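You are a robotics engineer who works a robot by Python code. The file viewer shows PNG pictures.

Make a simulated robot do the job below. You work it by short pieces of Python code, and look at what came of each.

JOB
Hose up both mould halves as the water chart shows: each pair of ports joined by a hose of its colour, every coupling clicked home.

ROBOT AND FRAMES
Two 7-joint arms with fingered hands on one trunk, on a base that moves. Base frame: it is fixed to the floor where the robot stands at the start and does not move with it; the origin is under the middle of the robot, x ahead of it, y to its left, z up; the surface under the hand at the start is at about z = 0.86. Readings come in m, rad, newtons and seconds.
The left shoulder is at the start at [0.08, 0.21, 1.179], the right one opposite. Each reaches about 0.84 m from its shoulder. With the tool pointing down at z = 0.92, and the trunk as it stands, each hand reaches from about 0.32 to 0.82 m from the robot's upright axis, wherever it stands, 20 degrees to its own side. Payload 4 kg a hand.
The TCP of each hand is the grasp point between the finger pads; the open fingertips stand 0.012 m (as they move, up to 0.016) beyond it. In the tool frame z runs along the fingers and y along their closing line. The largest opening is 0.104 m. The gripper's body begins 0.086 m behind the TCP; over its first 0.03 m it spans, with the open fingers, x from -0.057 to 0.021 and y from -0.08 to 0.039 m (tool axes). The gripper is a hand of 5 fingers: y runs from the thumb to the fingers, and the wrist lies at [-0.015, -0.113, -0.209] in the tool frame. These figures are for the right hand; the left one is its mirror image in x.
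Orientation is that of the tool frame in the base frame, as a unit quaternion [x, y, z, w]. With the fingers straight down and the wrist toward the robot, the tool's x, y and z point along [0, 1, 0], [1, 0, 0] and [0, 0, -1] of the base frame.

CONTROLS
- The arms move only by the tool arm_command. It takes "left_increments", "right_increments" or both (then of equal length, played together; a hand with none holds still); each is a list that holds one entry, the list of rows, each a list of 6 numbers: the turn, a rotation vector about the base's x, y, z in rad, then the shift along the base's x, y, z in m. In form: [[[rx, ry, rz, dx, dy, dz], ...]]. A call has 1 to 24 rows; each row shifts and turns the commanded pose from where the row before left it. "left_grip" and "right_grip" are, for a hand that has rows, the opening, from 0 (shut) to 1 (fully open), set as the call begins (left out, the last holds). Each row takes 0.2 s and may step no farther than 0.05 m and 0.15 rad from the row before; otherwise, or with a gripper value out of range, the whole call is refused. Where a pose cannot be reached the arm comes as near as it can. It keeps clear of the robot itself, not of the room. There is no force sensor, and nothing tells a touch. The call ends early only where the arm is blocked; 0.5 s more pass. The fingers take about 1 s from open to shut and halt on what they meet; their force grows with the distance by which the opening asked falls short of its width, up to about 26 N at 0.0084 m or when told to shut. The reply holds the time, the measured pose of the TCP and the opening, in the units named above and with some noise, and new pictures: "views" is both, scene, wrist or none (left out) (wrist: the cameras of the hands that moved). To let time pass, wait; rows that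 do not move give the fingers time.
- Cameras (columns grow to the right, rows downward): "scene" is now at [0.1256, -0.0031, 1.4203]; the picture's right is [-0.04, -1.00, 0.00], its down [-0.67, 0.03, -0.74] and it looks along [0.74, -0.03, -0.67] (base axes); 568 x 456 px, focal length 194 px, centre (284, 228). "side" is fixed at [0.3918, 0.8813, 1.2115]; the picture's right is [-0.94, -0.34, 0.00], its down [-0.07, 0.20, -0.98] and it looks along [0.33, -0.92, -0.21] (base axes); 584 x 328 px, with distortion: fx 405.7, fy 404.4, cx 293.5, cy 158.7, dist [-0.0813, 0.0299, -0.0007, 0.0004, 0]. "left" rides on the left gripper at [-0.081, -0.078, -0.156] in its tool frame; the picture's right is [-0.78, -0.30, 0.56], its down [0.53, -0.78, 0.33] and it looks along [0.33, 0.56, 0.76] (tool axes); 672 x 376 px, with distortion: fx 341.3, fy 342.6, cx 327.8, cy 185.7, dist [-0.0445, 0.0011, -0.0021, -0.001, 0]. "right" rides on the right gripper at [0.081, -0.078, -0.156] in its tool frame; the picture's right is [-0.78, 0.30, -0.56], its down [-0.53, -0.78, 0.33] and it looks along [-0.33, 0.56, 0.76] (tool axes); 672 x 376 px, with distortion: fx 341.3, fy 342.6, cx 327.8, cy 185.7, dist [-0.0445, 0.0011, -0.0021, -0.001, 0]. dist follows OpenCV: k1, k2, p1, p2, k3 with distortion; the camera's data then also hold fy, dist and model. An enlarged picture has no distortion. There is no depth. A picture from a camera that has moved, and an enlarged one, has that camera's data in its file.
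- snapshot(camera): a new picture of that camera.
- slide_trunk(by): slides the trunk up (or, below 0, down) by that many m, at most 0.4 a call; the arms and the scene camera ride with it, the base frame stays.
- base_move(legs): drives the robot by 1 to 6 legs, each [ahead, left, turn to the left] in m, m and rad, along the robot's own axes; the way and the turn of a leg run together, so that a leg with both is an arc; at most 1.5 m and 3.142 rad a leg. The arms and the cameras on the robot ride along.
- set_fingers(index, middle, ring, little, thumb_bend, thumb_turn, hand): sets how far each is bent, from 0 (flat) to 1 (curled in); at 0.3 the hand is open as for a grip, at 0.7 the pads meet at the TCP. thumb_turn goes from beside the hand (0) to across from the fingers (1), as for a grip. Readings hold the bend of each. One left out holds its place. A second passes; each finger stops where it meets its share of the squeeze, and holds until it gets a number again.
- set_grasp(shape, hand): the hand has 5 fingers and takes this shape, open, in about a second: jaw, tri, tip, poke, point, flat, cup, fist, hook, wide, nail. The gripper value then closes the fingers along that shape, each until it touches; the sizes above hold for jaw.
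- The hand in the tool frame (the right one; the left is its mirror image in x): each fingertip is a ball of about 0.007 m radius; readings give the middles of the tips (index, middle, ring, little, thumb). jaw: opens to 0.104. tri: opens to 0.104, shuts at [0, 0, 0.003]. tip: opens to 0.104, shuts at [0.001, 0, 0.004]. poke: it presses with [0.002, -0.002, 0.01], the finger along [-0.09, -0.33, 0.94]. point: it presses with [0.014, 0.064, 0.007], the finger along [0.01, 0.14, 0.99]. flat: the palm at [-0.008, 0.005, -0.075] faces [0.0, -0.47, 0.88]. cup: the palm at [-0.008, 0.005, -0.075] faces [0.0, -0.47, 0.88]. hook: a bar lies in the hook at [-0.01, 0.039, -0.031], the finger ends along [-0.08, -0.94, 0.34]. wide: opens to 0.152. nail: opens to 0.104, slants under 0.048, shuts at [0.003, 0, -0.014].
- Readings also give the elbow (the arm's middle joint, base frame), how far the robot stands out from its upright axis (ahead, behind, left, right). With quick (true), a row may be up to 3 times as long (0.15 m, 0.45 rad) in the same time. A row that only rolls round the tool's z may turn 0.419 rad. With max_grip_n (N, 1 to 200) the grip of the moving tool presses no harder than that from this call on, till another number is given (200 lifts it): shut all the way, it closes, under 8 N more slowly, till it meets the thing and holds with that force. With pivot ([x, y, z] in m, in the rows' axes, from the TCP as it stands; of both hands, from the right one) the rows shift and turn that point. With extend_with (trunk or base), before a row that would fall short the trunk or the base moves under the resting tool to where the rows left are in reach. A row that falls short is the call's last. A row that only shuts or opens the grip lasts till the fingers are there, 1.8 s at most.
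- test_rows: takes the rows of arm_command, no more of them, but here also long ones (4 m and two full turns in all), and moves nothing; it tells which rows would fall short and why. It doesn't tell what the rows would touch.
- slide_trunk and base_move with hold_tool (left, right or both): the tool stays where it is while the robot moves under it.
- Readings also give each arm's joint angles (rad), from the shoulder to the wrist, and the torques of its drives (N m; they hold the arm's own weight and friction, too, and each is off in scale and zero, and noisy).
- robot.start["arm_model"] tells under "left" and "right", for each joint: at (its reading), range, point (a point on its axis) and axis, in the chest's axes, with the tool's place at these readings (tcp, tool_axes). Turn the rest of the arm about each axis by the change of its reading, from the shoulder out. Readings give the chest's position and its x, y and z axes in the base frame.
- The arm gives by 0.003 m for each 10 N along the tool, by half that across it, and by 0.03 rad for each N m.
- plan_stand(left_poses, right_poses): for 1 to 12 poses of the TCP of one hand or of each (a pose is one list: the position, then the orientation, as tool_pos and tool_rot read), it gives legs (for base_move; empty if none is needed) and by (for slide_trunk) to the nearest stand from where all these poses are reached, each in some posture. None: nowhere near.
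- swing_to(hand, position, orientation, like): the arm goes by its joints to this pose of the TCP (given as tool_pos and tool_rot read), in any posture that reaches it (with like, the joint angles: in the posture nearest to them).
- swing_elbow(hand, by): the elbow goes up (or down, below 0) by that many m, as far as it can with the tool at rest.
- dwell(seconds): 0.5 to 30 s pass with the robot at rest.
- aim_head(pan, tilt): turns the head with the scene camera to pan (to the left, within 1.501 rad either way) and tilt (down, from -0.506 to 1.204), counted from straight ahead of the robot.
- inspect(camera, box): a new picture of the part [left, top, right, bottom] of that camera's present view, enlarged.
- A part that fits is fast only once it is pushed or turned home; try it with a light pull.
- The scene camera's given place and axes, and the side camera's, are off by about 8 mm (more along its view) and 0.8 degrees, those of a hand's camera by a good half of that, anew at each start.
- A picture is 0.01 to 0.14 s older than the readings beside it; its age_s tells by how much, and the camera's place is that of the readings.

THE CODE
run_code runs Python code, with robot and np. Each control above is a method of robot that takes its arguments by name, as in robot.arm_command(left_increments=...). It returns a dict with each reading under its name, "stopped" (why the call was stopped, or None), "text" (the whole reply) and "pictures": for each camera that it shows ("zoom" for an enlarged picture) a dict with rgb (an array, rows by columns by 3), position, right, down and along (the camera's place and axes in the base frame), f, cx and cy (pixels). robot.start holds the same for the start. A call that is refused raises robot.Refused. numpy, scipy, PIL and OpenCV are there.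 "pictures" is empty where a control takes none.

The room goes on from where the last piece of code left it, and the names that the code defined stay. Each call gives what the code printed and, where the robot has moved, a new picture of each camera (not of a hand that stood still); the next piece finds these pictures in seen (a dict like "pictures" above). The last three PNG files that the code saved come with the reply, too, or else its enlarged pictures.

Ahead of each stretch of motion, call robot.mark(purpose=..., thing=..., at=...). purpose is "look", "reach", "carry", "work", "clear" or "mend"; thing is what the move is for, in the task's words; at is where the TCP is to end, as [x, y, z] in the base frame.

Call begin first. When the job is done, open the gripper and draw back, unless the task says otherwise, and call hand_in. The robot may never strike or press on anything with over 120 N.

Request:
begin()

```text
The code runs in /workdir/runs/start0.
time_s: 0.0
left_tool_pos: [0.5243, 0.2764, 1.2105]
left_tool_rot: [0.708, 0.707, 0.0, 0.0]
left_grip_width: 0.1036
left_shape: jaw
left_bend: [0.3, 0.3, 0.3, 0.3, 0.3, 0.97]
left_fingertips: [[-0.0063, 0.058, 0.0025], [0.0112, 0.0583, 0.0037], [0.0284, 0.0604, -0.0005], [0.0432, 0.0572, -0.0188], [0.0, -0.0588, 0.0017]]
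left_joint angles: [0.709, 1.59, -0.567, 1.487, 1.009, -2.016, 0.414]
left_joint torques: [1.31, 16.23, 3.37, 1.17, -0.44, 0.77, 0.05]
left_elbow: [0.3029, 0.4104, 1.1656]
right_tool_pos: [0.4949, -0.1511, 1.2561]
right_tool_rot: [0.707, 0.707, 0.0, 0.0]
right_grip_width: 0.104
right_shape: jaw
right_bend: [0.3, 0.3, 0.3, 0.3, 0.3, 0.97]
right_fingertips: [[0.0059, 0.0585, 0.003], [-0.0117, 0.0589, 0.0041], [-0.028, 0.059, 0.0003], [-0.0434, 0.0574, -0.0182], [-0.0005, -0.0591, 0.0019]]
right_joint angles: [0.545, 1.874, -0.752, 1.484, 1.239, -2.014, 0.806]
right_joint torques: [0.7, 14.67, 4.6, -0.78, -0.68, 0.66, 0.07]
right_elbow: [0.3172, -0.3698, 1.2587]
trunk travel left (down, up): [-0.554, 0.286]
robot x, y, heading: [-0.0006, 0.0017, -0.002]
stands out: [0.6, 0.27, 0.489, 0.449]
chest position: [0.0038, 0.0012, 1.1776]
chest axes: [[1.0, 0.0, -0.0029], [0.0, 1.0, -0.0003], [0.0029, 0.0003, 1.0]]
head pan, tilt: [-0.038, 0.731]
at 0 s; pictures: scene, right, left, side
```

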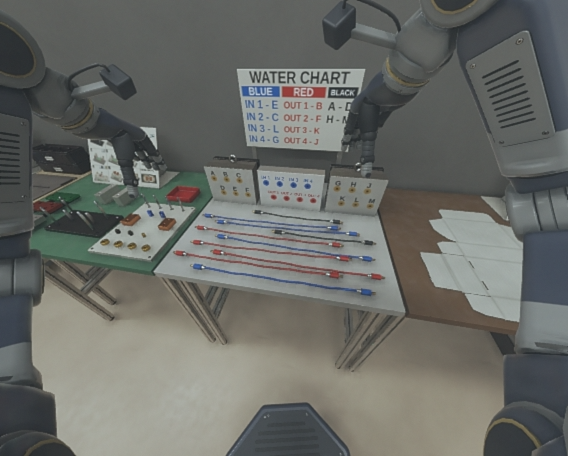

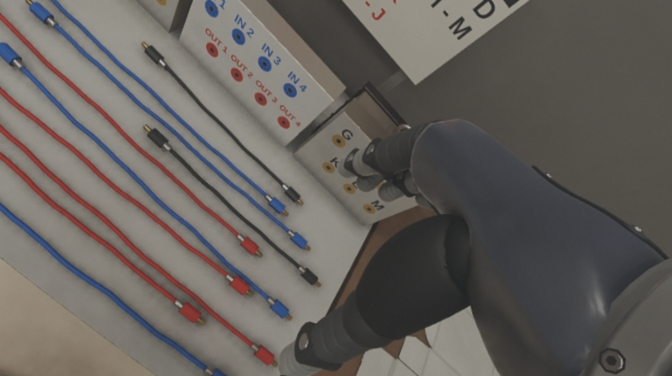

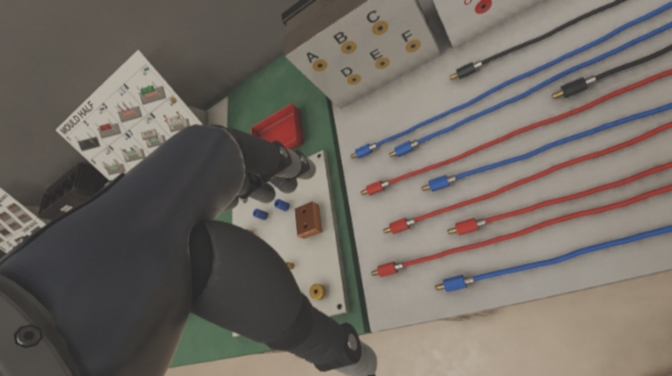

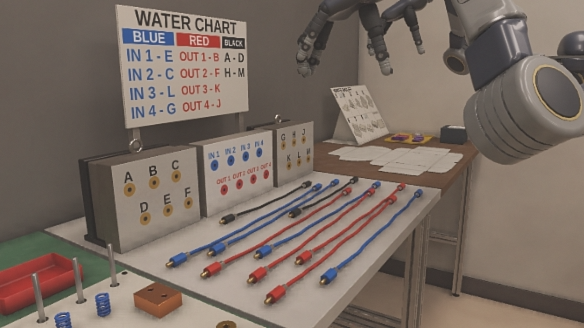

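```python
import numpy as np, cv2, json
from PIL import Image
print(robot.start.keys())
for k,v in robot.start['pictures'].items():
    print(k,{a:b for a,b in v.items() if a!='rgb'})
print(json.dumps(robot.start['arm_model']))
r=robot.inspect(camera='scene',box=[190,130,400,230])
print(r['text'])
z=r['pictures']['zoom']; print({a:b for a,b in z.items() if a!='rgb'}, z['rgb'].shape)
r=robot.inspect(camera='scene',box=[170,190,410,320])
r=robot.inspect(camera='scene',box=[225,60,375,160])
```

```text
dict_keys(['stopped', 'text', 'time_s', 'left_tool_pos', 'left_tool_rot', 'left_grip_width', 'left_shape', 'left_bend', 'left_fingertips', 'left_joint angles', 'left_joint torques', 'left_elbow', 'right_tool_pos', 'right_tool_rot', 'right_grip_width', 'right_shape', 'right_bend', 'right_fingertips', 'right_joint angles', 'right_joint torques', 'right_elbow', 'trunk travel left (down, up)', 'robot x, y, heading', 'stands out', 'chest position', 'chest axes', 'head pan, tilt', 'pictures', 'arm_model'])
scene {'position': array([ 0.1256, -0.0031,  1.4203]), 'right': array([-3.840e-02, -9.993e-01,  4.000e-04]), 'down': array([-0.6696,  0.0254, -0.7423]), 'along': array([ 0.7417, -0.0288, -0.6701]), 'f': 194.4, 'cx': 284.0, 'cy': 228.0, 'age_s': 0.046}
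right {'position': array([ 0.4178, -0.0695,  1.4118]), 'right': array([ 0.2954, -0.7764,  0.5567]), 'down': array([-0.7765, -0.5346, -0.3336]), 'along': array([ 0.5565, -0.3338, -0.7608]), 'f': 341.3, 'cx': 327.8, 'cy': 185.7, 'fy': 342.6, 'dist': array([-0.0445,  0.0011, -0.0021, -0.001 ,  0.    ]), 'model': 'radial', 'age_s': 0.031}
left {'position': array([0.4474, 0.1951, 1.3658]), 'right': array([-0.296 , -0.7768, -0.5559]), 'down': array([-0.7777,  0.5338, -0.3318]), 'along': array([ 0.5544,  0.3342, -0.7622]), 'f': 341.3, 'cx': 327.8, 'cy': 185.7, 'fy': 342.6, 'dist': array([-0.0445,  0.0011, -0.0021, -0.001 ,  0.    ]), 'model': 'radial', 'age_s': 0.028}
side {'position': array([0.3918, 0.8813, 1.2115]), 'right': array([-0.9399, -0.3414,  0.    ]), 'down': array([-0.0725,  0.1997, -0.9772]), 'along': array([ 0.3336, -0.9185, -0.2124]), 'f': 405.7, 'cx': 293.5, 'cy': 158.7, 'fy': 404.4, 'dist': array([-0.0813,  0.0299, -0.0007,  0.0004,  0.    ]), 'model': 'radial', 'age_s': 0.026}
{"left": {"at": [0.70773, 1.5893, -0.56723, 1.4865, 1.00828, -2.01516, 0.41277], "range": [[-1.8675, 1.8675], [-1.15192, 2.16421], [-2.56563, 2.56563], [0.03491, 2.56563], [-2.86234, 2.86234], [-2.00713, 2.00713], [-3.00197, 3.00197]], "point": [[0.0763, 0.2096, 0.0704], [0.0765, 0.2096, 0.0004], [0.1449, 0.2681, 0.0023], [0.2977, 0.413, -0.0102], [0.3213, 0.3645, 0.0717], [0.4025, 0.2906, 0.2437], [0.4449, 0.2906, 0.188]], "axis": [[-0.0029, -0.0003, 1.0], [0.6501, -0.7598, 0.0017], [-0.7596, -0.65, -0.021], [0.5574, -0.6342, -0.5358], [-0.3977, 0.3625, -0.8428], [-0.3192, -0.9159, -0.2434], [-0.6057, -0.0004, 0.7957]], "slides": [false, false, false, false, false, false, false], "tcp": [0.517, 0.2757, 0.035], "tool_axes": [[-0.0001, 1.0, 0.0004], [1.0, 0.0001, 0.0048], [0.0048, 0.0004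, -1.0]]}, "right": {"at": [0.54524, 1.87379, -0.75276, 1.4837, 1.23883, -2.01481, 0.80652], "range": [[-1.8675, 1.8675], [-1.15192, 2.16421], [-2.56563, 2.56563], [0.03491, 2.56563], [-2.86234, 2.86234], [-2.00713, 2.00713], [-3.00197, 3.00197]], "point": [[0.0763, -0.2104, 0.0703], [0.0765, -0.2104, 0.0003], [0.1499, -0.2549, 0.0273], [0.3178, -0.3729, 0.0765], [0.3245, -0.2992, 0.1409], [0.3728, -0.1663, 0.2879], [0.4153, -0.1664, 0.2323]], "axis": [[0.0029, 0.0003, -1.0], [-0.5186, -0.855, -0.0018], [0.8152, -0.4951, 0.3006], [-0.5548, -0.5184, 0.6507], [0.2367, 0.6515, 0.7208], [0.5733, -0.6926, 0.4377], [0.6066, -0.0003, -0.795]], "slides": [false, false, false, false, false, false, false], "tcp": [0.4876, -0.1514, 0.0794], "tool_axes": [[0.0009, 1.0, 0.0003], [1.0, -0.0009, 0.006], [0.006, 0.0003, -1.0]]}}
2.71 times; it has an f, cx and cy of its own
{'position': array([ 0.1256, -0.0031,  1.4203]), 'right': array([-3.840e-02, -9.993e-01,  4.000e-04]), 'down': array([-0.6696,  0.0254, -0.7423]), 'along': array([ 0.7417, -0.0288, -0.6701]), 'f': 525.9, 'cx': 254.2, 'cy': 357.8, 'age_s': 0.046} (456, 568, 3)
at 0 s; pictures: 002_zoom.png, 003_zoom.png, 004_zoom.png
```

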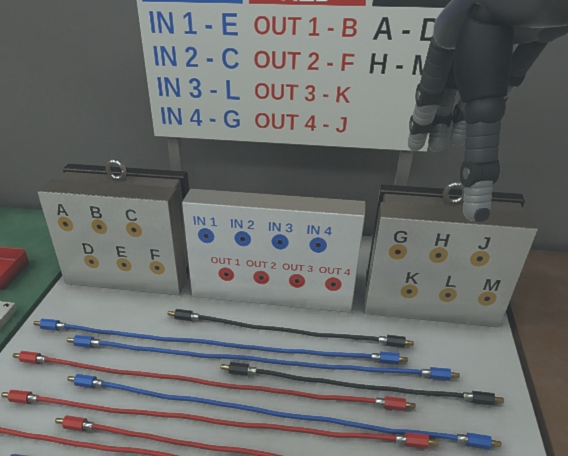

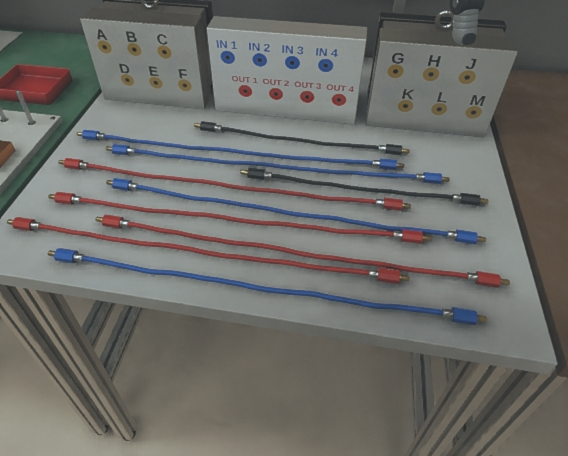

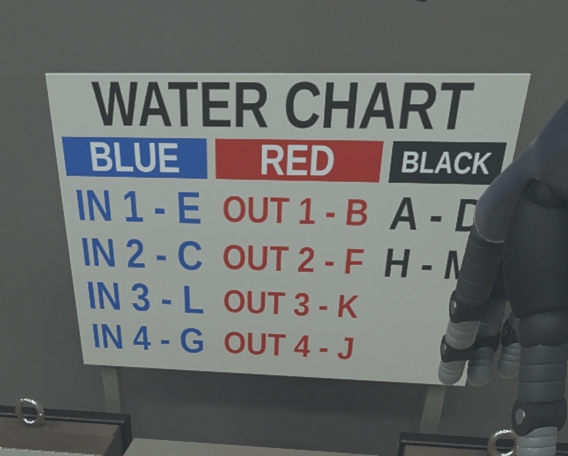

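```python
import pickle, os
Z={}
def insp(name,cam,box):
    r=robot.inspect(camera=cam,box=box)
    z=r['pictures']['zoom']; Z[name]=z
    Image.fromarray(z['rgb']).save(f'{name}.png')
    print(name,r['text'], z['rgb'].shape, z['f'],z['cx'],z['cy'])
    return z
insp('side_ports','side',[90,110,330,250])
insp('side_plugs','side',[150,200,350,312])
insp('left_plugs','left',[340,130,520,300])
```

```text
side_ports 2.28 times; it has an f, cx and cy of its own (327, 584, 3) 923.7 487.5 113.3
side_plugs 2.83 times; it has an f, cx and cy of its own (327, 584, 3) 1148.3 418.5 -117.7
left_plugs 2.18 times; it has an f, cx and cy of its own (378, 672, 3) 745.2 107.7 122.4
at 0 s; pictures: side_ports.png, side_plugs.png, left_plugs.png
```

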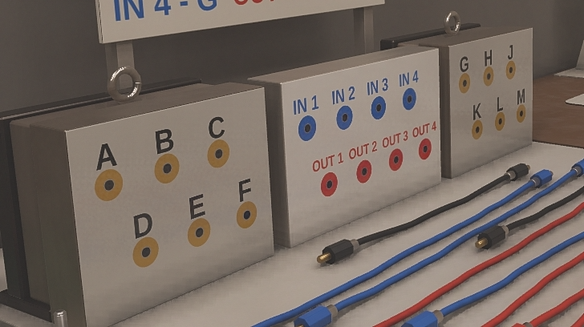

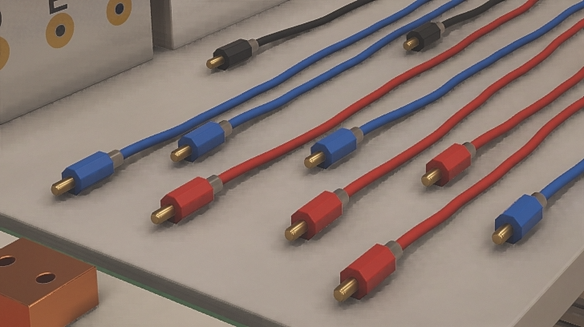

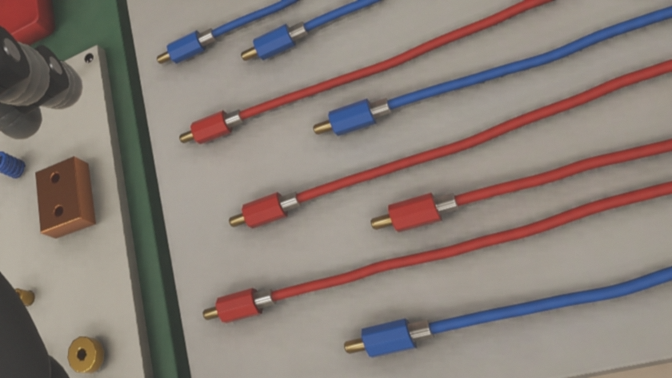

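```python
insp('sc_L','scene',[195,150,290,226])
insp('sc_M','scene',[245,155,340,231])
insp('sc_R','scene',[305,160,400,236])
```

```text
sc_L 5.98 times; it has an f, cx and cy of its own (456, 568, 3) 1162.5 532.1 467.2
sc_M 5.98 times; it has an f, cx and cy of its own (456, 568, 3) 1162.5 233.2 437.3
sc_R 5.98 times; it has an f, cx and cy of its own (456, 568, 3) 1162.5 -125.6 407.4
at 0 s; pictures: sc_L.png, sc_M.png, sc_R.png
```

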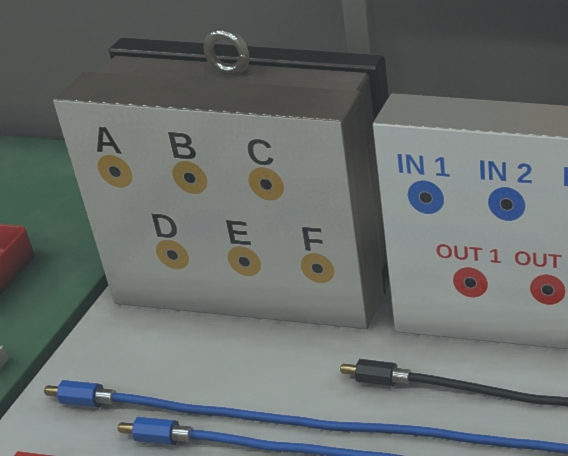

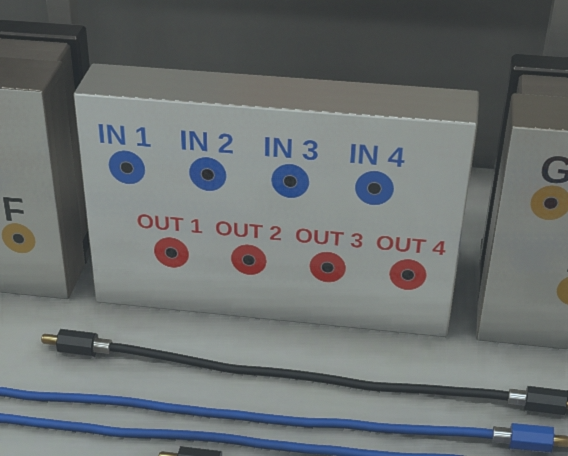

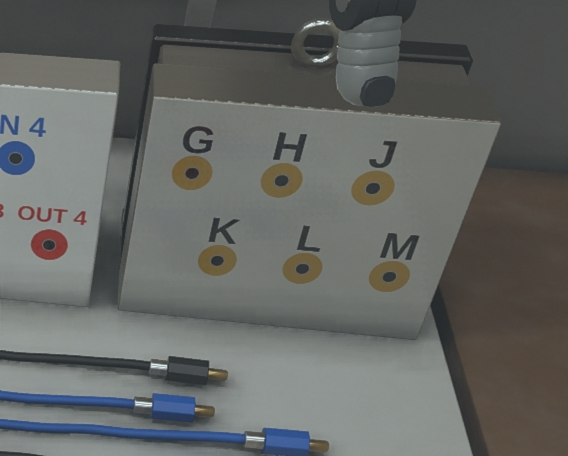

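```python
insp('l_L','left',[280,0,500,124])
insp('r_M','right',[160,0,400,140])
insp('r_R','right',[260,110,460,230])
```

```text
l_L 2.96 times; it has an f, cx and cy of its own (378, 672, 3) 1009.8 146.1 559.5
r_M 2.64 times; it has an f, cx and cy of its own (378, 672, 3) 900.5 465.2 497.5
r_R 3.13 times; it has an f, cx and cy of its own (378, 672, 3) 1069.1 233.3 237.7
at 0 s; pictures: l_L.png, r_M.png, r_R.png
```

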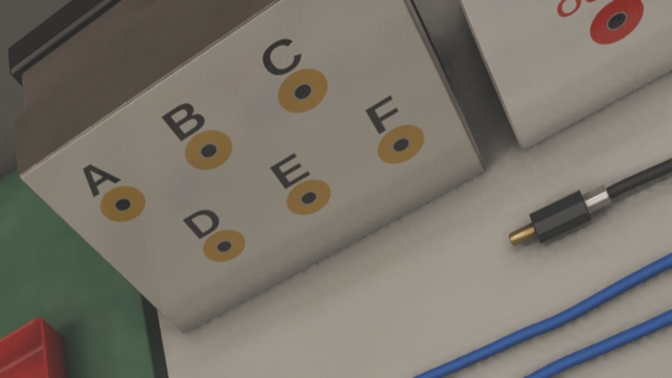

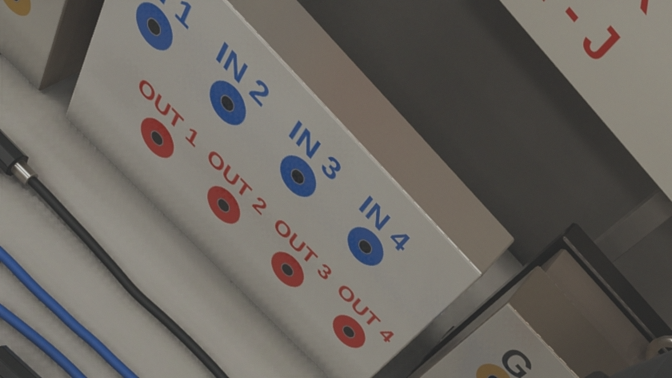

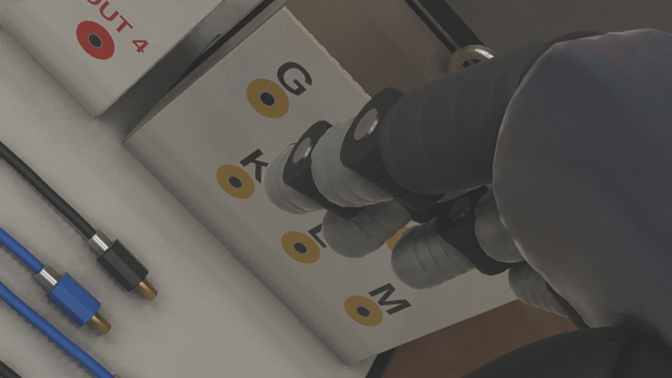

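```python
from scipy.spatial.transform import Rotation as Rot
from scipy.optimize import least_squares
from scipy import ndimage as ndi
np.set_printoptions(precision=4,suppress=True,linewidth=160)
def camR(c):
    R=np.array([c['right'],c['down'],c['along']],float).T
    U,_,Vt=np.linalg.svd(R); return U@Vt
def pix2n(c,uv):
    uv=np.atleast_2d(np.array(uv,float))
    fy=c.get('fy',c['f'])
    if 'dist' in c and c['dist'] is not None:
        K=np.array([[c['f'],0,c['cx']],[0,fy,c['cy']],[0,0,1]])
        return cv2.undistortPoints(uv.reshape(-1,1,2),K,np.array(c['dist'],float)).reshape(-1,2)
    return np.c_[(uv[:,0]-c['cx'])/c['f'],(uv[:,1]-c['cy'])/fy]
def n2pix(c,n):
    n=np.atleast_2d(n); fy=c.get('fy',c['f'])
    x,y=n[:,0],n[:,1]
    if 'dist' in c and c['dist'] is not None:
        k1,k2,p1,p2,k3=c['dist']; r2=x*x+y*y; g=1+k1*r2+k2*r2**2+k3*r2**3
        x,y=x*g+2*p1*x*y+p2*(r2+2*x*x), y*g+p1*(r2+2*y*y)+2*p2*x*y
    return np.c_[x*c['f']+c['cx'],y*fy+c['cy']]
def ringfit(z,uv,rad=24,show=None):
    # centre of the coloured ring near uv, via outer ellipse of colourfulness
    im=z['rgb'].astype(np.float32); u,v=uv
    s=4
    x0,y0=int(max(0,u-rad*1.5)),int(max(0,v-rad*1.5)); x1,y1=int(min(im.shape[1],u+rad*1.5+1)),int(min(im.shape[0],v+rad*1.5+1))
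    p=cv2.resize(im[y0:y1,x0:x1],None,fx=s,fy=s,interpolation=cv2.INTER_CUBIC)
    p=cv2.GaussianBlur(p,(0,0),2)
    sat=(p.max(2)-p.min(2))/(p.max(2)+10)
    cu,cv_=(u-x0+.5)*s-.5,(v-y0+.5)*s-.5
    yy,xx=np.mgrid[:p.shape[0],:p.shape[1]]
    d=np.hypot(xx-cu,yy-cv_)/s
    hi=np.percentile(sat[d<rad*0.7],80); lo=np.percentile(sat,25)
    m=sat>(hi+lo)/2
    m=ndi.binary_opening(m,iterations=2)
    m=ndi.binary_fill_holes(m)
    m=ndi.binary_opening(m,iterations=int(rad*0.25*s/1.5))
    lab,n=ndi.label(m); l=lab[int(cv_),int(cu)]
    if l==0: return None
    mm=(lab==l).astype(np.uint8)
    cs,_=cv2.findContours(mm,cv2.RETR_EXTERNAL,cv2.CHAIN_APPROX_NONE)
    e=cv2.fitEllipse(max(cs,key=len))
    return np.array([(e[0][0]+.5)/s-.5+x0,(e[0][1]+.5)/s-.5+y0]),np.array(e[1])/s
def holefit(z,uv,rad=6):
    im=z['rgb'].astype(np.float32); u,v=uv
    for it in range(3):
        yy,xx=np.mgrid[:im.shape[0],:im.shape[1]]
        d=np.hypot(xx-u,yy-v)
        g=im.max(2)
        ring=np.median(g[(d>rad*1.3)&(d<rad*1.7)]); lo=np.min(g[d<rad])
        w=np.clip((ring-g)/(ring-lo)-0.3,0,0.4)*(d<rad*1.4)
        u,v=(w*xx).sum()/w.sum(),(w*yy).sum()/w.sum()
    return np.array([u,v])
seeds={
'sc_L':(17,dict(A=(114,172),B=(189,178),C=(266,184),D=(172,255),E=(244,261),F=(317,268),I1=(425,197),I2=(506,204),O1=(470,282))),
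'sc_M':(18,dict(I1=(126,167),I2=(207,174),I3=(290,181),I4=(374,188),O1=(171,252),O2=(248,260),O3=(327,267),O4=(407,274))),
'sc_R':(19,dict(G=(192,173),H=(281,180),J=(373,188),K=(217,261),L=(302,268),M=(389,276))),
'l_L':(23,dict(A=(123,204),B=(208,150),C=(302,91),D=(224,245),E=(308,197),F=(401,145),O1=(617,21))),
'r_M':(22,dict(I1=(154,26),I2=(227,103),I3=(298,176),I4=(365,246),O1=(157,138),O2=(223,205),O3=(287,269),O4=(349,331))),
'r_R':(21,dict(G=(267,98),K=(235,182),L=(300,248),M=(363,311),O4=(95,40))),
'side_ports':(12,dict(A=(109,185),B=(166,168),C=(218,153),D=(146,252),E=(199,232),F=(246,214),I1=(307,128),I2=(344,117),I3=(378,108),I4=(409,99),O1=(329,184),O2=(364,171),O3=(396,159),O4=(425,149),G=(465,83),H=(488,76),J=(511,70),K=(477,130),L=(500,121),M=(521,113))),
}
OBS=[] # (camname, camdict, label, uv)
camof={'sc':'scene','l_':'left','r_':'right','si':'side'}
for n,(rad,d) in seeds.items():
    for k,uv in d.items():
        f=ringfit(Z[n],uv,rad)
        print(n,k,uv,None if f is None else (f[0].round(1),f[1].round(1)))
        if f is not None and np.linalg.norm(f[0]-uv)<2.5: p=f[0]
        else: p=np.array(uv,float)
        OBS.append((camof[n[:2]],Z[n],k,p))
```

```text
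sc_L A (114, 172) (array([114.5, 170.7]), array([26.6, 38.2]))
sc_L B (189, 178) (array([189.3, 176.9]), array([27.5, 37.8]))
sc_L C (266, 184) (array([265.7, 183.4]), array([28.5, 37.8]))
sc_L D (172, 255) (array([172. , 254.1]), array([24.7, 35.4]))
sc_L E (244, 261) (array([243.8, 260.8]), array([25.6, 35.2]))
sc_L F (317, 268) (array([317. , 267.6]), array([26.6, 35. ]))
sc_L I1 (425, 197) (array([425.4, 196.7]), array([31. , 37.2]))
sc_L I2 (506, 204) (array([506.2, 203.4]), array([32. , 37.2]))
sc_L O1 (470, 282) (array([469.9, 281.9]), array([28. , 34.7]))
sc_M I1 (126, 167) (array([126.4, 166.8]), array([30.9, 37.2]))
sc_M I2 (207, 174) (array([207.3, 173.5]), array([31.9, 37.2]))
sc_M I3 (290, 181) (array([289.8, 180.5]), array([32.8, 37.2]))
sc_M I4 (374, 188) (array([374. , 187.5]), array([33.3, 37.9]))
sc_M O1 (171, 252) (array([171., 252.]), array([28. , 34.8]))
sc_M O2 (248, 260) (array([248.3, 259.3]), array([28.6, 34.8]))
sc_M O3 (327, 267) (array([327.1, 266.6]), array([29.1, 35.1]))
sc_M O4 (407, 274) (array([407.4, 274.1]), array([29.6, 35.9]))
sc_R G (192, 173) (array([191.5, 172.4]), array([33.2, 40.1]))
sc_R H (281, 180) (array([281.1, 179.9]), array([33.2, 41.7]))
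sc_R J (373, 188) (array([372.5, 187.5]), array([32.9, 43.5]))
sc_R K (217, 261) (array([216.8, 259.9]), array([29.8, 38.1]))
sc_R L (302, 268) (array([302. , 267.9]), array([29.8, 39.5]))
sc_R M (389, 276) (array([388.8, 276. ]), array([29.6, 41. ]))
l_L A (123, 204) (array([122.3, 203.4]), array([34.8, 44.8]))
l_L B (208, 150) (array([208.2, 149.5]), array([37.7, 47.8]))
l_L C (302, 91) (array([302.4,  90.3]), array([39.9, 52. ]))
l_L D (224, 245) (array([223.8, 245.4]), array([30.2, 42.6]))
l_L E (308, 197) (array([308.3, 196.8]), array([32.1, 45.7]))
l_L F (401, 145) (array([400.5, 143.8]), array([33.8, 49.6]))
l_L O1 (617, 21) (array([615.8,  20.5]), array([36. , 59.6]))
r_M I1 (154, 26) (array([153.9,  25.7]), array([29. , 50.9]))
r_M I2 (227, 103) (array([227.3, 102.4]), array([29.1, 47.4]))
r_M I3 (298, 176) (array([297.6, 175.7]), array([28.9, 44.4]))
r_M I4 (365, 246) (array([364.9, 245.9]), array([28.7, 41.8]))
r_M O1 (157, 138) (array([156.9, 137.3]), array([25.2, 44.5]))
r_M O2 (223, 205) (array([223.3, 204.4]), array([25.2, 42. ]))
r_M O3 (287, 269) (array([287.1, 268.9]), array([25. , 39.8]))
r_M O4 (349, 331) (array([348.6, 330.9]), array([24.5, 38.1]))
r_R G (267, 98) (array([267.3,  98. ]), array([33.6, 46.8]))
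r_R K (235, 182) (array([235. , 181.1]), array([28. , 42.7]))
r_R L (300, 248) (array([300.2, 247. ]), array([26.9, 41.9]))
r_R M (363, 311) (array([363. , 310.4]), array([25.8, 41.5]))
r_R O4 (95, 40) (array([94.9, 39.7]), array([29.3, 45.2]))
side_ports A (109, 185) (array([108.3, 184.6]), array([26.7, 32.5]))
side_ports B (166, 168) (array([166.4, 168. ]), array([23.8, 30.2]))
side_ports C (218, 153) (array([217.9, 153.2]), array([21.3, 28.2]))
side_ports D (146, 252) (array([145.2, 251.7]), array([23.8, 31.2]))
side_ports E (199, 232) (array([198.5, 232. ]), array([21.3, 29. ]))
side_ports F (246, 214) (array([246.1, 214.5]), array([19.1, 27.4]))
side_ports I1 (307, 128) (array([306.7, 127.7]), array([16. , 23.9]))
side_ports I2 (344, 117) (array([344.1, 117.1]), array([14.3, 22.6]))
side_ports I3 (378, 108) (array([378. , 107.4]), array([13. , 21.4]))
side_ports I4 (409, 99) (array([408.9,  98.5]), array([11.7, 20.4]))
side_ports O1 (329, 184) (array([328.7, 183.9]), array([15.7, 24.1]))
side_ports O2 (364, 171) (array([363.6, 171. ]), array([14.2, 22.9]))
side_ports O3 (396, 159) (array([395.4, 159.3]), array([13.1, 21.8]))
side_ports O4 (425, 149) (array([424.5, 148.6]), array([12. , 20.8]))
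side_ports G (465, 83) (array([464. ,  82.7]), array([11.1, 19.7]))
side_ports H (488, 76) (array([488. ,  75.8]), array([10.1, 19.2]))
side_ports J (511, 70) (array([510.2,  69.4]), array([ 9.6, 18.4]))
side_ports K (477, 130) (array([476.8, 129.1]), array([10.5, 19. ]))
side_ports L (500, 121) (array([499.5, 121. ]), array([ 9.7, 18.4]))
side_ports M (521, 113) (array([520.6, 113.3]), array([ 9.1, 17.6]))
at 0 s; pictures: none, as the robot has not moved
```

```python
insp('sc_pl','scene',[165,195,285,291])
insp('sc_pr','scene',[295,205,405,305])
insp('r_pr','right',[130,160,380,376])
```

```text
sc_pl 4.73 times; it has an f, cx and cy of its own (456, 568, 3) 920.3 563.3 157.0
sc_pr 4.56 times; it has an f, cx and cy of its own (456, 568, 3) 886.6 -17.0 104.9
r_pr 1.70 times; it has an f, cx and cy of its own (378, 672, 3) 580.8 464.1 43.6
at 0 s; pictures: sc_pl.png, sc_pr.png, r_pr.png
```

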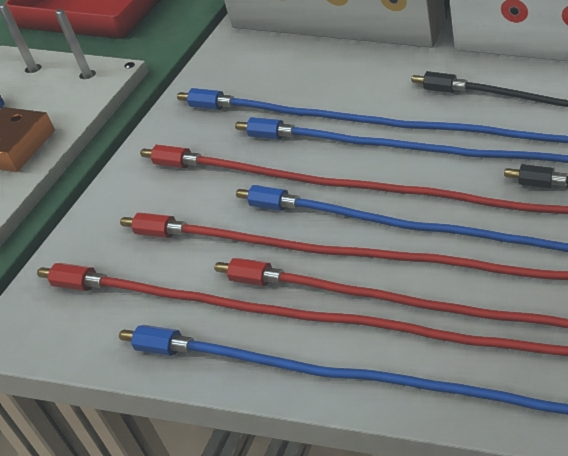

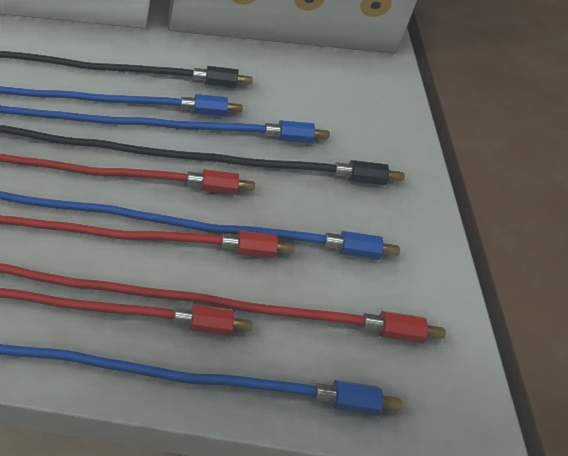

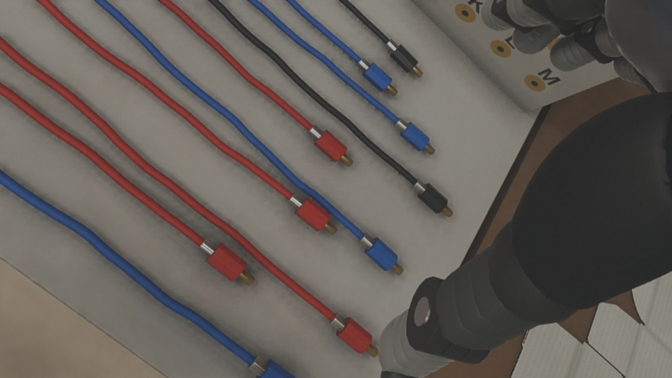

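```python
insp('r_pl','right',[0,0,260,160])
insp('l_pk','left',[420,40,620,140])
insp('side_pr','side',[270,160,440,230])
```

```text
r_pl 2.24 times; it has an f, cx and cy of its own (378, 672, 3) 763.1 798.5 434.7
l_pk 3.15 times; it has an f, cx and cy of its own (378, 672, 3) 1075.7 -291.9 498.6
side_pr 3.40 times; it has an f, cx and cy of its own (327, 584, 3) 1378.5 79.9 38.2
at 0 s; pictures: r_pl.png, l_pk.png, side_pr.png
```

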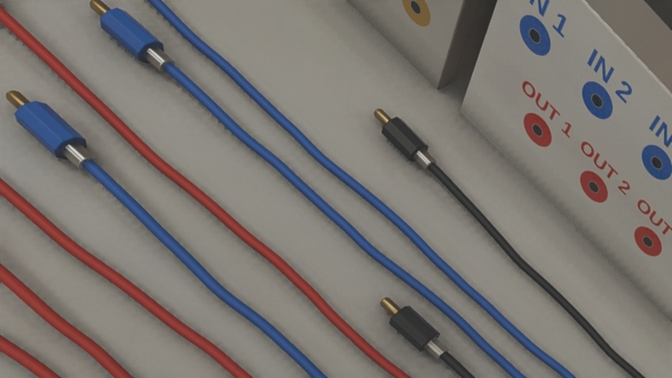

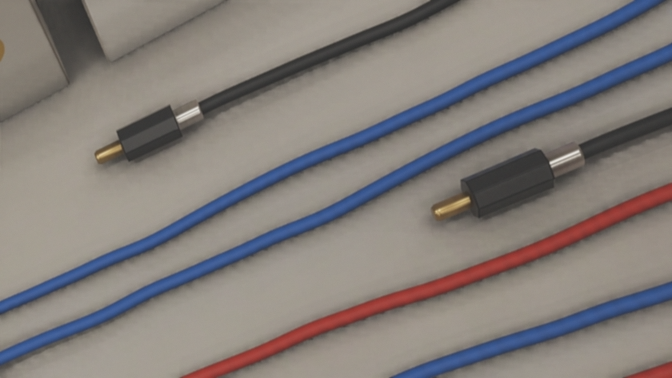

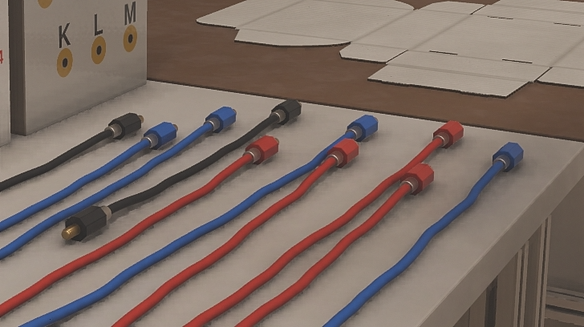

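```python
P={
'sc_pl':dict(h0L=(439,82),h1L=(205,98),h2L=(264,128),h3L=(537,176),h4L=(170,156),h5L=(267,198),h6L=(153,225),h7L=(249,271),h8L=(72,276),h9L=(155,340),
  t0L=(411,79),t1L=(177,96),t2L=(235,125),t3L=(504,173),t4L=(140,152),t5L=(236,193),t6L=(120,221),t7L=(215,266),t8L=(37,272),t9L=(119,335)),
'sc_pr':dict(h0R=(222,77),h1R=(211,105),h2R=(297,131),h3R=(369,172),h4R=(221,182),h5R=(362,245),h6R=(258,244),h7R=(405,327),h8R=(213,319),h9R=(359,397),
  t0R=(253,80),t1R=(242,108),t2R=(330,134),t3R=(404,176),t4R=(255,186),t5R=(400,251),t6R=(294,248),t7R=(446,333),t8R=(252,325),t9R=(403,404)),
'left_plugs':dict(h1L=(184,48),h2L=(273,42),h4L=(209,128),h5L=(351,117),h6L=(263,211),h7L=(413,212),h8L=(237,305),h9L=(387,338),
  t1L=(157,60),t2L=(242,56),t4L=(179,139),t5L=(314,129),t6L=(229,222),t7L=(371,224),t8L=(203,315),t9L=(345,347)),
'l_pk':dict(h0L=(150,133),h3L=(507,182),t0L=(95,158),t3L=(432,212)),
'r_pr':dict(h0R=(403,58),h1R=(377,76),h2R=(415,136),h3R=(432,197),h4R=(331,146),h5R=(381,254),h6R=(313,214),h7R=(355,335),h8R=(227,263),
  t0R=(421,76),t1R=(396,94),t2R=(433,153),t3R=(451,215),t4R=(351,164),t5R=(401,273),t6R=(335,232),t7R=(377,355),t8R=(252,283)),
'r_pl':dict(h2L=(127,31),h5L=(47,128),h0L=(404,138),h3L=(414,327),t5L=(9,93),t0L=(376,110),t3L=(383,299)),
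'side_plugs':dict(h0L=(233,54),h1L=(88,173),h2L=(202,141),h3L=(423,36),h4L=(188,198),h5L=(334,148),h6L=(317,214),h7L=(449,164),h8L=(368,271),h9L=(518,218)),
'side_pr':dict(h0R=(126,125),h1R=(160,135),h2R=(221,119),h3R=(286,112),h4R=(263,149),h5R=(362,127),h6R=(344,152),h7R=(448,134),h8R=(417,179),h9R=(508,156)),
}
camof['le']='left'
OBS0=list(OBS)
OBSP=[(camof[n[:2]],Z[n],k,np.array(uv,float)) for n,d in P.items() for k,uv in d.items()]
CAMS=['scene','left','right','side']
CORR={c:np.zeros(6) for c in CAMS}
def campose(name,c,corr=None):
    corr=CORR[name] if corr is None else corr
    R=camR(c); return np.array(c['position'])+R@corr[3:], R@Rot.from_rotvec(corr[:3]).as_matrix()
def proj(name,c,X,corr=None):
    p,R=campose(name,c,corr); q=(np.atleast_2d(X)-p)@R
    return n2pix(c,q[:,:2]/q[:,2:])
def ray(name,c,uv,corr=None):
    p,R=campose(name,c,corr); n=pix2n(c,uv)[0]; d=R@np.r_[n,1]; return p,d/np.linalg.norm(d)
def tri(rays):
    A=np.zeros((3,3));b=np.zeros(3)
    for p,d in rays:
        M=np.eye(3)-np.outer(d,d);A+=M;b+=M@p
    return np.linalg.solve(A,b)
def onplane(name,c,uv,n,d0):
    p,d=ray(name,c,uv); n=np.array(n,float); return p+d*(d0-p@n)/(d@n)
allo=OBS0+OBSP
labs=sorted(set(o[2] for o in allo))
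X0={}
for l in labs:
    rs=[ray(o[0],o[1],o[3]) for o in allo if o[2]==l]
    if len(set(o[0] for o in allo if o[2]==l))>=2: X0[l]=tri(rs)
labs=list(X0)
def res(x,ret=False):
    cc={c:x[6*i:6*i+6] for i,c in enumerate(CAMS)}
    X={l:x[24+3*i:27+3*i] for i,l in enumerate(labs)}
    r=[]
    for c,z,l,uv in allo:
        if l not in X: continue
        s=0.5 if l[0].isupper() else 1.2
        r+=list((proj(c,z,X[l],cc[c])[0]-uv)/s)
    for c in CAMS:
        k=1 if c in('scene','side') else .55
        r+=list(cc[c][:3]/(0.008*k))+list(cc[c][3:]/(np.array([.005,.005,.008])*k))
    hz=np.array([X[l][2] for l in labs if l[0]=='h']); r+=list((hz-hz.mean())/0.001)
    return (cc,X) if ret else np.array(r)
x0=np.r_[np.zeros(24),np.concatenate([X0[l] for l in labs])]
s=least_squares(res,x0,loss='soft_l1')
cc,X=res(s.x,True); print(np.sqrt(np.mean(s.fun**2)))
for c in cc: print(c,cc[c])
for l in labs: print(l,X[l],X0[l])
```

```text
0.3318727440316938
scene [-0.0084 -0.0049  0.0057 -0.0015 -0.0003  0.0106]
left [ 0.0009  0.006   0.0004  0.0024 -0.0002 -0.0047]
right [ 0.0038  0.005  -0.0019 -0.     -0.0015 -0.0013]
side [-0.0029  0.0019  0.0045  0.0003  0.0019 -0.0064]
A [0.9489 0.2876 0.984 ] [0.9477 0.2889 0.9895]
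B [0.9361 0.2286 0.9841] [0.9355 0.2302 0.9893]
C [0.9231 0.1696 0.9841] [0.9234 0.1714 0.9892]
D [0.9424 0.2579 0.9137] [0.9414 0.2592 0.9196]
E [0.9295 0.199  0.9138] [0.9292 0.2004 0.9194]
F [0.9166 0.14   0.9138] [0.917  0.1416 0.9191]
G [ 0.8321 -0.247   0.9848] [ 0.8322 -0.2495  0.9892]
H [ 0.8191 -0.306   0.9849] [ 0.8271 -0.3166  0.9898]
I1 [0.8969 0.0499 0.9844] [0.8972 0.0472 0.9895]
I2 [ 0.8839 -0.0091  0.9845] [ 0.8844 -0.0119  0.9897]
I3 [ 0.871  -0.068   0.9846] [ 0.8709 -0.0702  0.9886]
I4 [ 0.8581 -0.1269  0.9846] [ 0.8582 -0.1292  0.9888]
J [ 0.8061 -0.365   0.985 ] [ 0.8147 -0.3772  0.9899]
K [ 0.8253 -0.2766  0.9145] [ 0.8249 -0.279   0.9195]
L [ 0.8126 -0.3358  0.9144] [ 0.8123 -0.3382  0.9194]
M [ 0.7998 -0.395   0.9143] [ 0.7996 -0.3975  0.9194]
O1 [0.8901 0.0203 0.914 ] [0.8912 0.0197 0.918 ]
O2 [ 0.8772 -0.0387  0.9141] [ 0.8766 -0.0409  0.9185]
O3 [ 0.8644 -0.0976  0.9141] [ 0.8638 -0.0999  0.9187]
O4 [ 0.8515 -0.1566  0.9142] [ 0.8484 -0.1576  0.9187]
h0L [0.8396 0.0939 0.8683] [0.8394 0.0948 0.8719]
h0R [ 0.755  -0.2459  0.8687] [ 0.7542 -0.2478  0.8744]
h1L [0.8245 0.3151 0.8683] [0.8241 0.3158 0.8743]
h1R [ 0.7176 -0.227   0.8685] [ 0.717  -0.2291  0.874 ]
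h2L [0.7783 0.2501 0.8689] [0.7776 0.2501 0.8734]
h2R [ 0.68   -0.2945  0.8686] [ 0.6793 -0.2965  0.8744]
h3L [0.7043 0.0029 0.8683] [0.7053 0.0036 0.8715]
h3R [ 0.6292 -0.3396  0.8683] [ 0.6288 -0.3415  0.874 ]
h4L [0.7441 0.3253 0.869 ] [0.7439 0.326  0.8751]
h4R [ 0.6235 -0.2142  0.8687] [ 0.6228 -0.2162  0.8746]
h5L [0.6883 0.2295 0.8685] [0.6881 0.2297 0.8726]
h5R [ 0.5538 -0.3071  0.8687] [ 0.5532 -0.3086  0.8752]
h6L [0.6609 0.3162 0.8687] [0.6613 0.3169 0.8742]
h6R [ 0.5577 -0.2273  0.8688] [ 0.5571 -0.2291  0.8751]
h7L [0.6074 0.2273 0.8687] [0.6089 0.2282 0.8738]
h7R [ 0.4801 -0.3118  0.8684] [ 0.4797 -0.3134  0.8748]
h8L [0.6089 0.3633 0.8685] [0.6096 0.3636 0.8739]
h8R [ 0.4916 -0.1771  0.8684] [ 0.4913 -0.1793  0.8743]
h9L [0.5456 0.2812 0.8688] [0.5471 0.2819 0.8737]
h9R [ 0.4275 -0.2601  0.8688] [ 0.4306 -0.2702  0.8721]
t0L [0.8477 0.1216 0.8672] [0.8511 0.1231 0.8663]
t0R [ 0.7481 -0.2734  0.8699] [ 0.7213 -0.2637  0.904 ]
t1L [0.8319 0.3426 0.8668] [0.8379 0.3462 0.8669]
t1R [ 0.7122 -0.2546  0.8683] [ 0.6896 -0.247   0.8995]
t2L [0.7836 0.2762 0.8693] [0.7915 0.2801 0.8669]
t2R [ 0.6733 -0.3211  0.8705] [ 0.6543 -0.3116  0.899 ]
t3L [0.7113 0.0304 0.8672] [0.7156 0.0313 0.8636]
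t3R [ 0.6223 -0.3668  0.8696] [ 0.6076 -0.3574  0.8945]
t4L [0.7515 0.3532 0.8681] [0.7576 0.3572 0.867 ]
t4R [ 0.6183 -0.2412  0.8679] [ 0.6041 -0.2365  0.8925]
t5L [0.6956 0.256  0.8679] [0.6977 0.2581 0.8676]
t5R [ 0.5463 -0.334   0.8688] [ 0.5364 -0.3282  0.8892]
t6L [0.6667 0.3439 0.8684] [0.6732 0.3486 0.8651]
t6R [ 0.5528 -0.254   0.8687] [ 0.5428 -0.2504  0.8892]
t7L [0.6139 0.2545 0.8689] [0.6214 0.2587 0.8629]
t7R [ 0.4725 -0.3379  0.8702] [ 0.466  -0.3342  0.8866]
t8L [0.6144 0.3912 0.8684] [0.6205 0.3967 0.8642]
t8R [ 0.4848 -0.2033  0.8704] [ 0.4783 -0.2025  0.8866]
t9L [0.5514 0.3084 0.8682] [0.5579 0.3136 0.8614]
at 0 s; pictures: none, as the robot has not moved
```

```python
for c in cc: CORR[c]=cc[c].copy()
PORTS=['A','B','C','D','E','F','I1','I2','I3','I4','O1','O2','O3','O4','G','H','J','K','L','M']
pp=np.array([X[l] for l in PORTS]); c0=pp.mean(0)
U,S,Vt=np.linalg.svd(pp[:,:2]-c0[:2]); ev=Vt[0]*np.sign(Vt[0][1]); en=np.array([ev[1],-ev[0]])
print(en,np.degrees(np.arctan2(en[1],en[0])))
org=(X['I2']+X['I3'])[:2]/2
for l in labs: 
    if l[0]!='t': print(l, round(-(X[l][:2]-org)@en,4), round((X[l][:2]-org)@ev,4), round(X[l][2],4))
insp('l_z1','left',[410,255,500,306])
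insp('s_z1','side',[255,270,345,320])
insp('s_z2','side',[100,165,190,235])
```

```text
[ 0.9769 -0.2137] -12.337323915992876
A -0.0002 0.3338 0.984
B -0.0002 0.2735 0.9841
C -0.0002 0.2131 0.9841
D -0.0001 0.3035 0.9137
E -0.0001 0.2431 0.9138
F -0.0001 0.1828 0.9138
G -0.0002 -0.2133 0.9848
H -0.0001 -0.2738 0.9849
I1 -0.0001 0.0905 0.9844
I2 -0.0 0.0302 0.9845
I3 0.0 -0.0302 0.9846
I4 -0.0 -0.0905 0.9846
J -0.0001 -0.3342 0.985
K 0.0001 -0.2437 0.9145
L -0.0001 -0.3043 0.9144
M -0.0003 -0.3648 0.9143
O1 0.0002 0.0602 0.914
O2 0.0002 -0.0002 0.9141
O3 0.0002 -0.0606 0.9141
O4 0.0001 -0.1209 0.9142
h0L 0.0653 0.1213 0.8683
h0R 0.0753 -0.2288 0.8687
h1L 0.1273 0.3341 0.8683
h1R 0.1159 -0.2183 0.8685
h2L 0.1585 0.2608 0.8689
h2R 0.1382 -0.2923 0.8686
h3L 0.178 0.0034 0.8683
h3R 0.1782 -0.3472 0.8683
h4L 0.208 0.3269 0.869
h4R 0.2106 -0.2259 0.8687
h5L 0.242 0.2214 0.8685
h5R 0.2588 -0.3315 0.8687
h6L 0.2874 0.3003 0.8687
h6R 0.272 -0.2527 0.8688
h7L 0.3206 0.202 0.8687
h7R 0.3298 -0.3518 0.8684
h8L 0.3482 0.3352 0.8685
h8R 0.3473 -0.2178 0.8684
h9L 0.3925 0.2415 0.8688
h9R 0.3922 -0.3126 0.8688
l_z1 7.11 times; it has an f, cx and cy of its own (378, 672, 3) 2426.8 -583.2 -494.1
s_z1 6.31 times; it has an f, cx and cy of its own (327, 584, 3) 2561.3 250.6 -709.6
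s_z2 4.56 times; it has an f, cx and cy of its own (327, 584, 3) 1849.6 979.5 -29.4
at 0 s; pictures: l_z1.png, s_z1.png, s_z2.png
```

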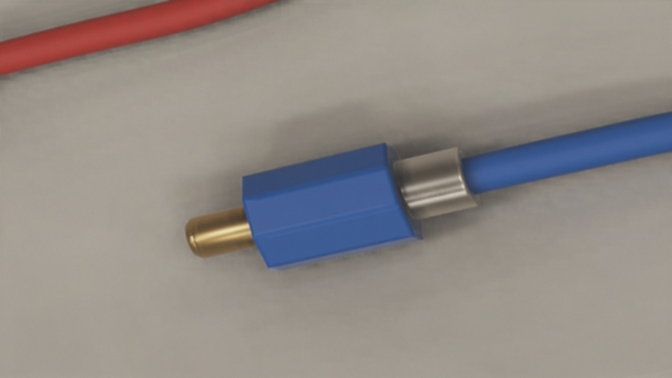

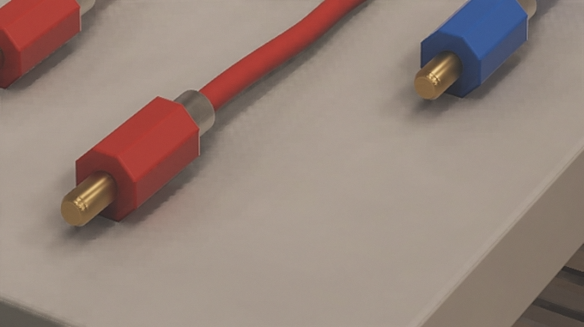

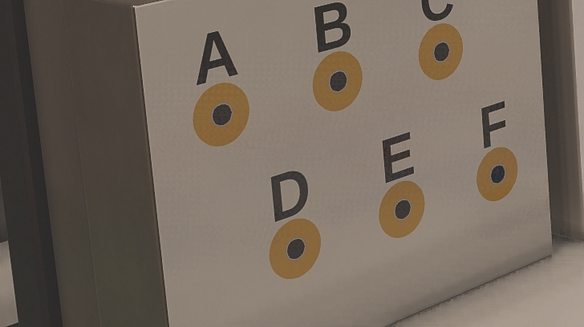

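```python
def crop(z,box,s=4,gain=None):
    im=z['rgb'][box[1]:box[3],box[0]:box[2]]
    im=cv2.resize(im,None,fx=s,fy=s,interpolation=cv2.INTER_CUBIC)
    if gain:
        im=np.clip((im.astype(float)-gain[0])*255/(gain[1]-gain[0]),0,255).astype(np.uint8)
    return im
a=crop(Z['s_z1'],[50,70,230,240],4,(20,170)); b=crop(Z['s_z1'],[390,0,570,170],4,(20,170))
Image.fromarray(np.hstack([a,b])).save('t1.png')
Image.fromarray(crop(Z['l_z1'],[170,120,500,290],4,(20,190))).save('t2.png')
def dv(Xw): 
    Xw=np.array(Xw); return np.array([-(Xw[:2]-org)@en,(Xw[:2]-org)@ev,Xw[2]])
sc=robot.start['pictures']['scene']
for uv in [(155,273),(405,313),(392,213),(210,197)]:
    print(uv,dv(onplane('scene',sc,uv,[0,0,1],0.859)))
n3=np.r_[en,0]
for nm,uv in [('sc_L',(55,100)),('sc_L',(341,120)),('sc_L',(367,327)),('sc_L',(115,303)),('sc_M',(76,94)),('sc_M',(475,123)),('sc_M',(447,334)),('sc_R',(154,98)),('sc_R',(500,123)),('sc_R',(418,338))]:
    print(nm,uv,dv(onplane('scene',Z[nm],uv,n3,org@en)))
```

```text
(155, 273) [0.4359 0.378  0.859 ]
(405, 313) [ 0.4346 -0.4152  0.859 ]
(392, 213) [-0.0424 -0.4824  0.859 ]
(210, 197) [-0.027   0.4023  0.859 ]
sc_L (55, 100) [-0.      0.3656  1.0383]
sc_L (341, 120) [-0.      0.1478  1.0398]
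sc_L (367, 327) [0.     0.1479 0.8611]
sc_L (115, 303) [0.     0.3663 0.8596]
sc_M (76, 94) [0.     0.1231 1.0388]
sc_M (475, 123) [ 0.     -0.1542  1.04  ]
sc_M (447, 334) [-0.     -0.1562  0.8624]
sc_R (154, 98) [ 0.     -0.1794  1.0385]
sc_R (500, 123) [-0.     -0.3981  1.0396]
sc_R (418, 338) [-0.     -0.4002  0.8619]
at 0 s; pictures: t1.png, t2.png
```

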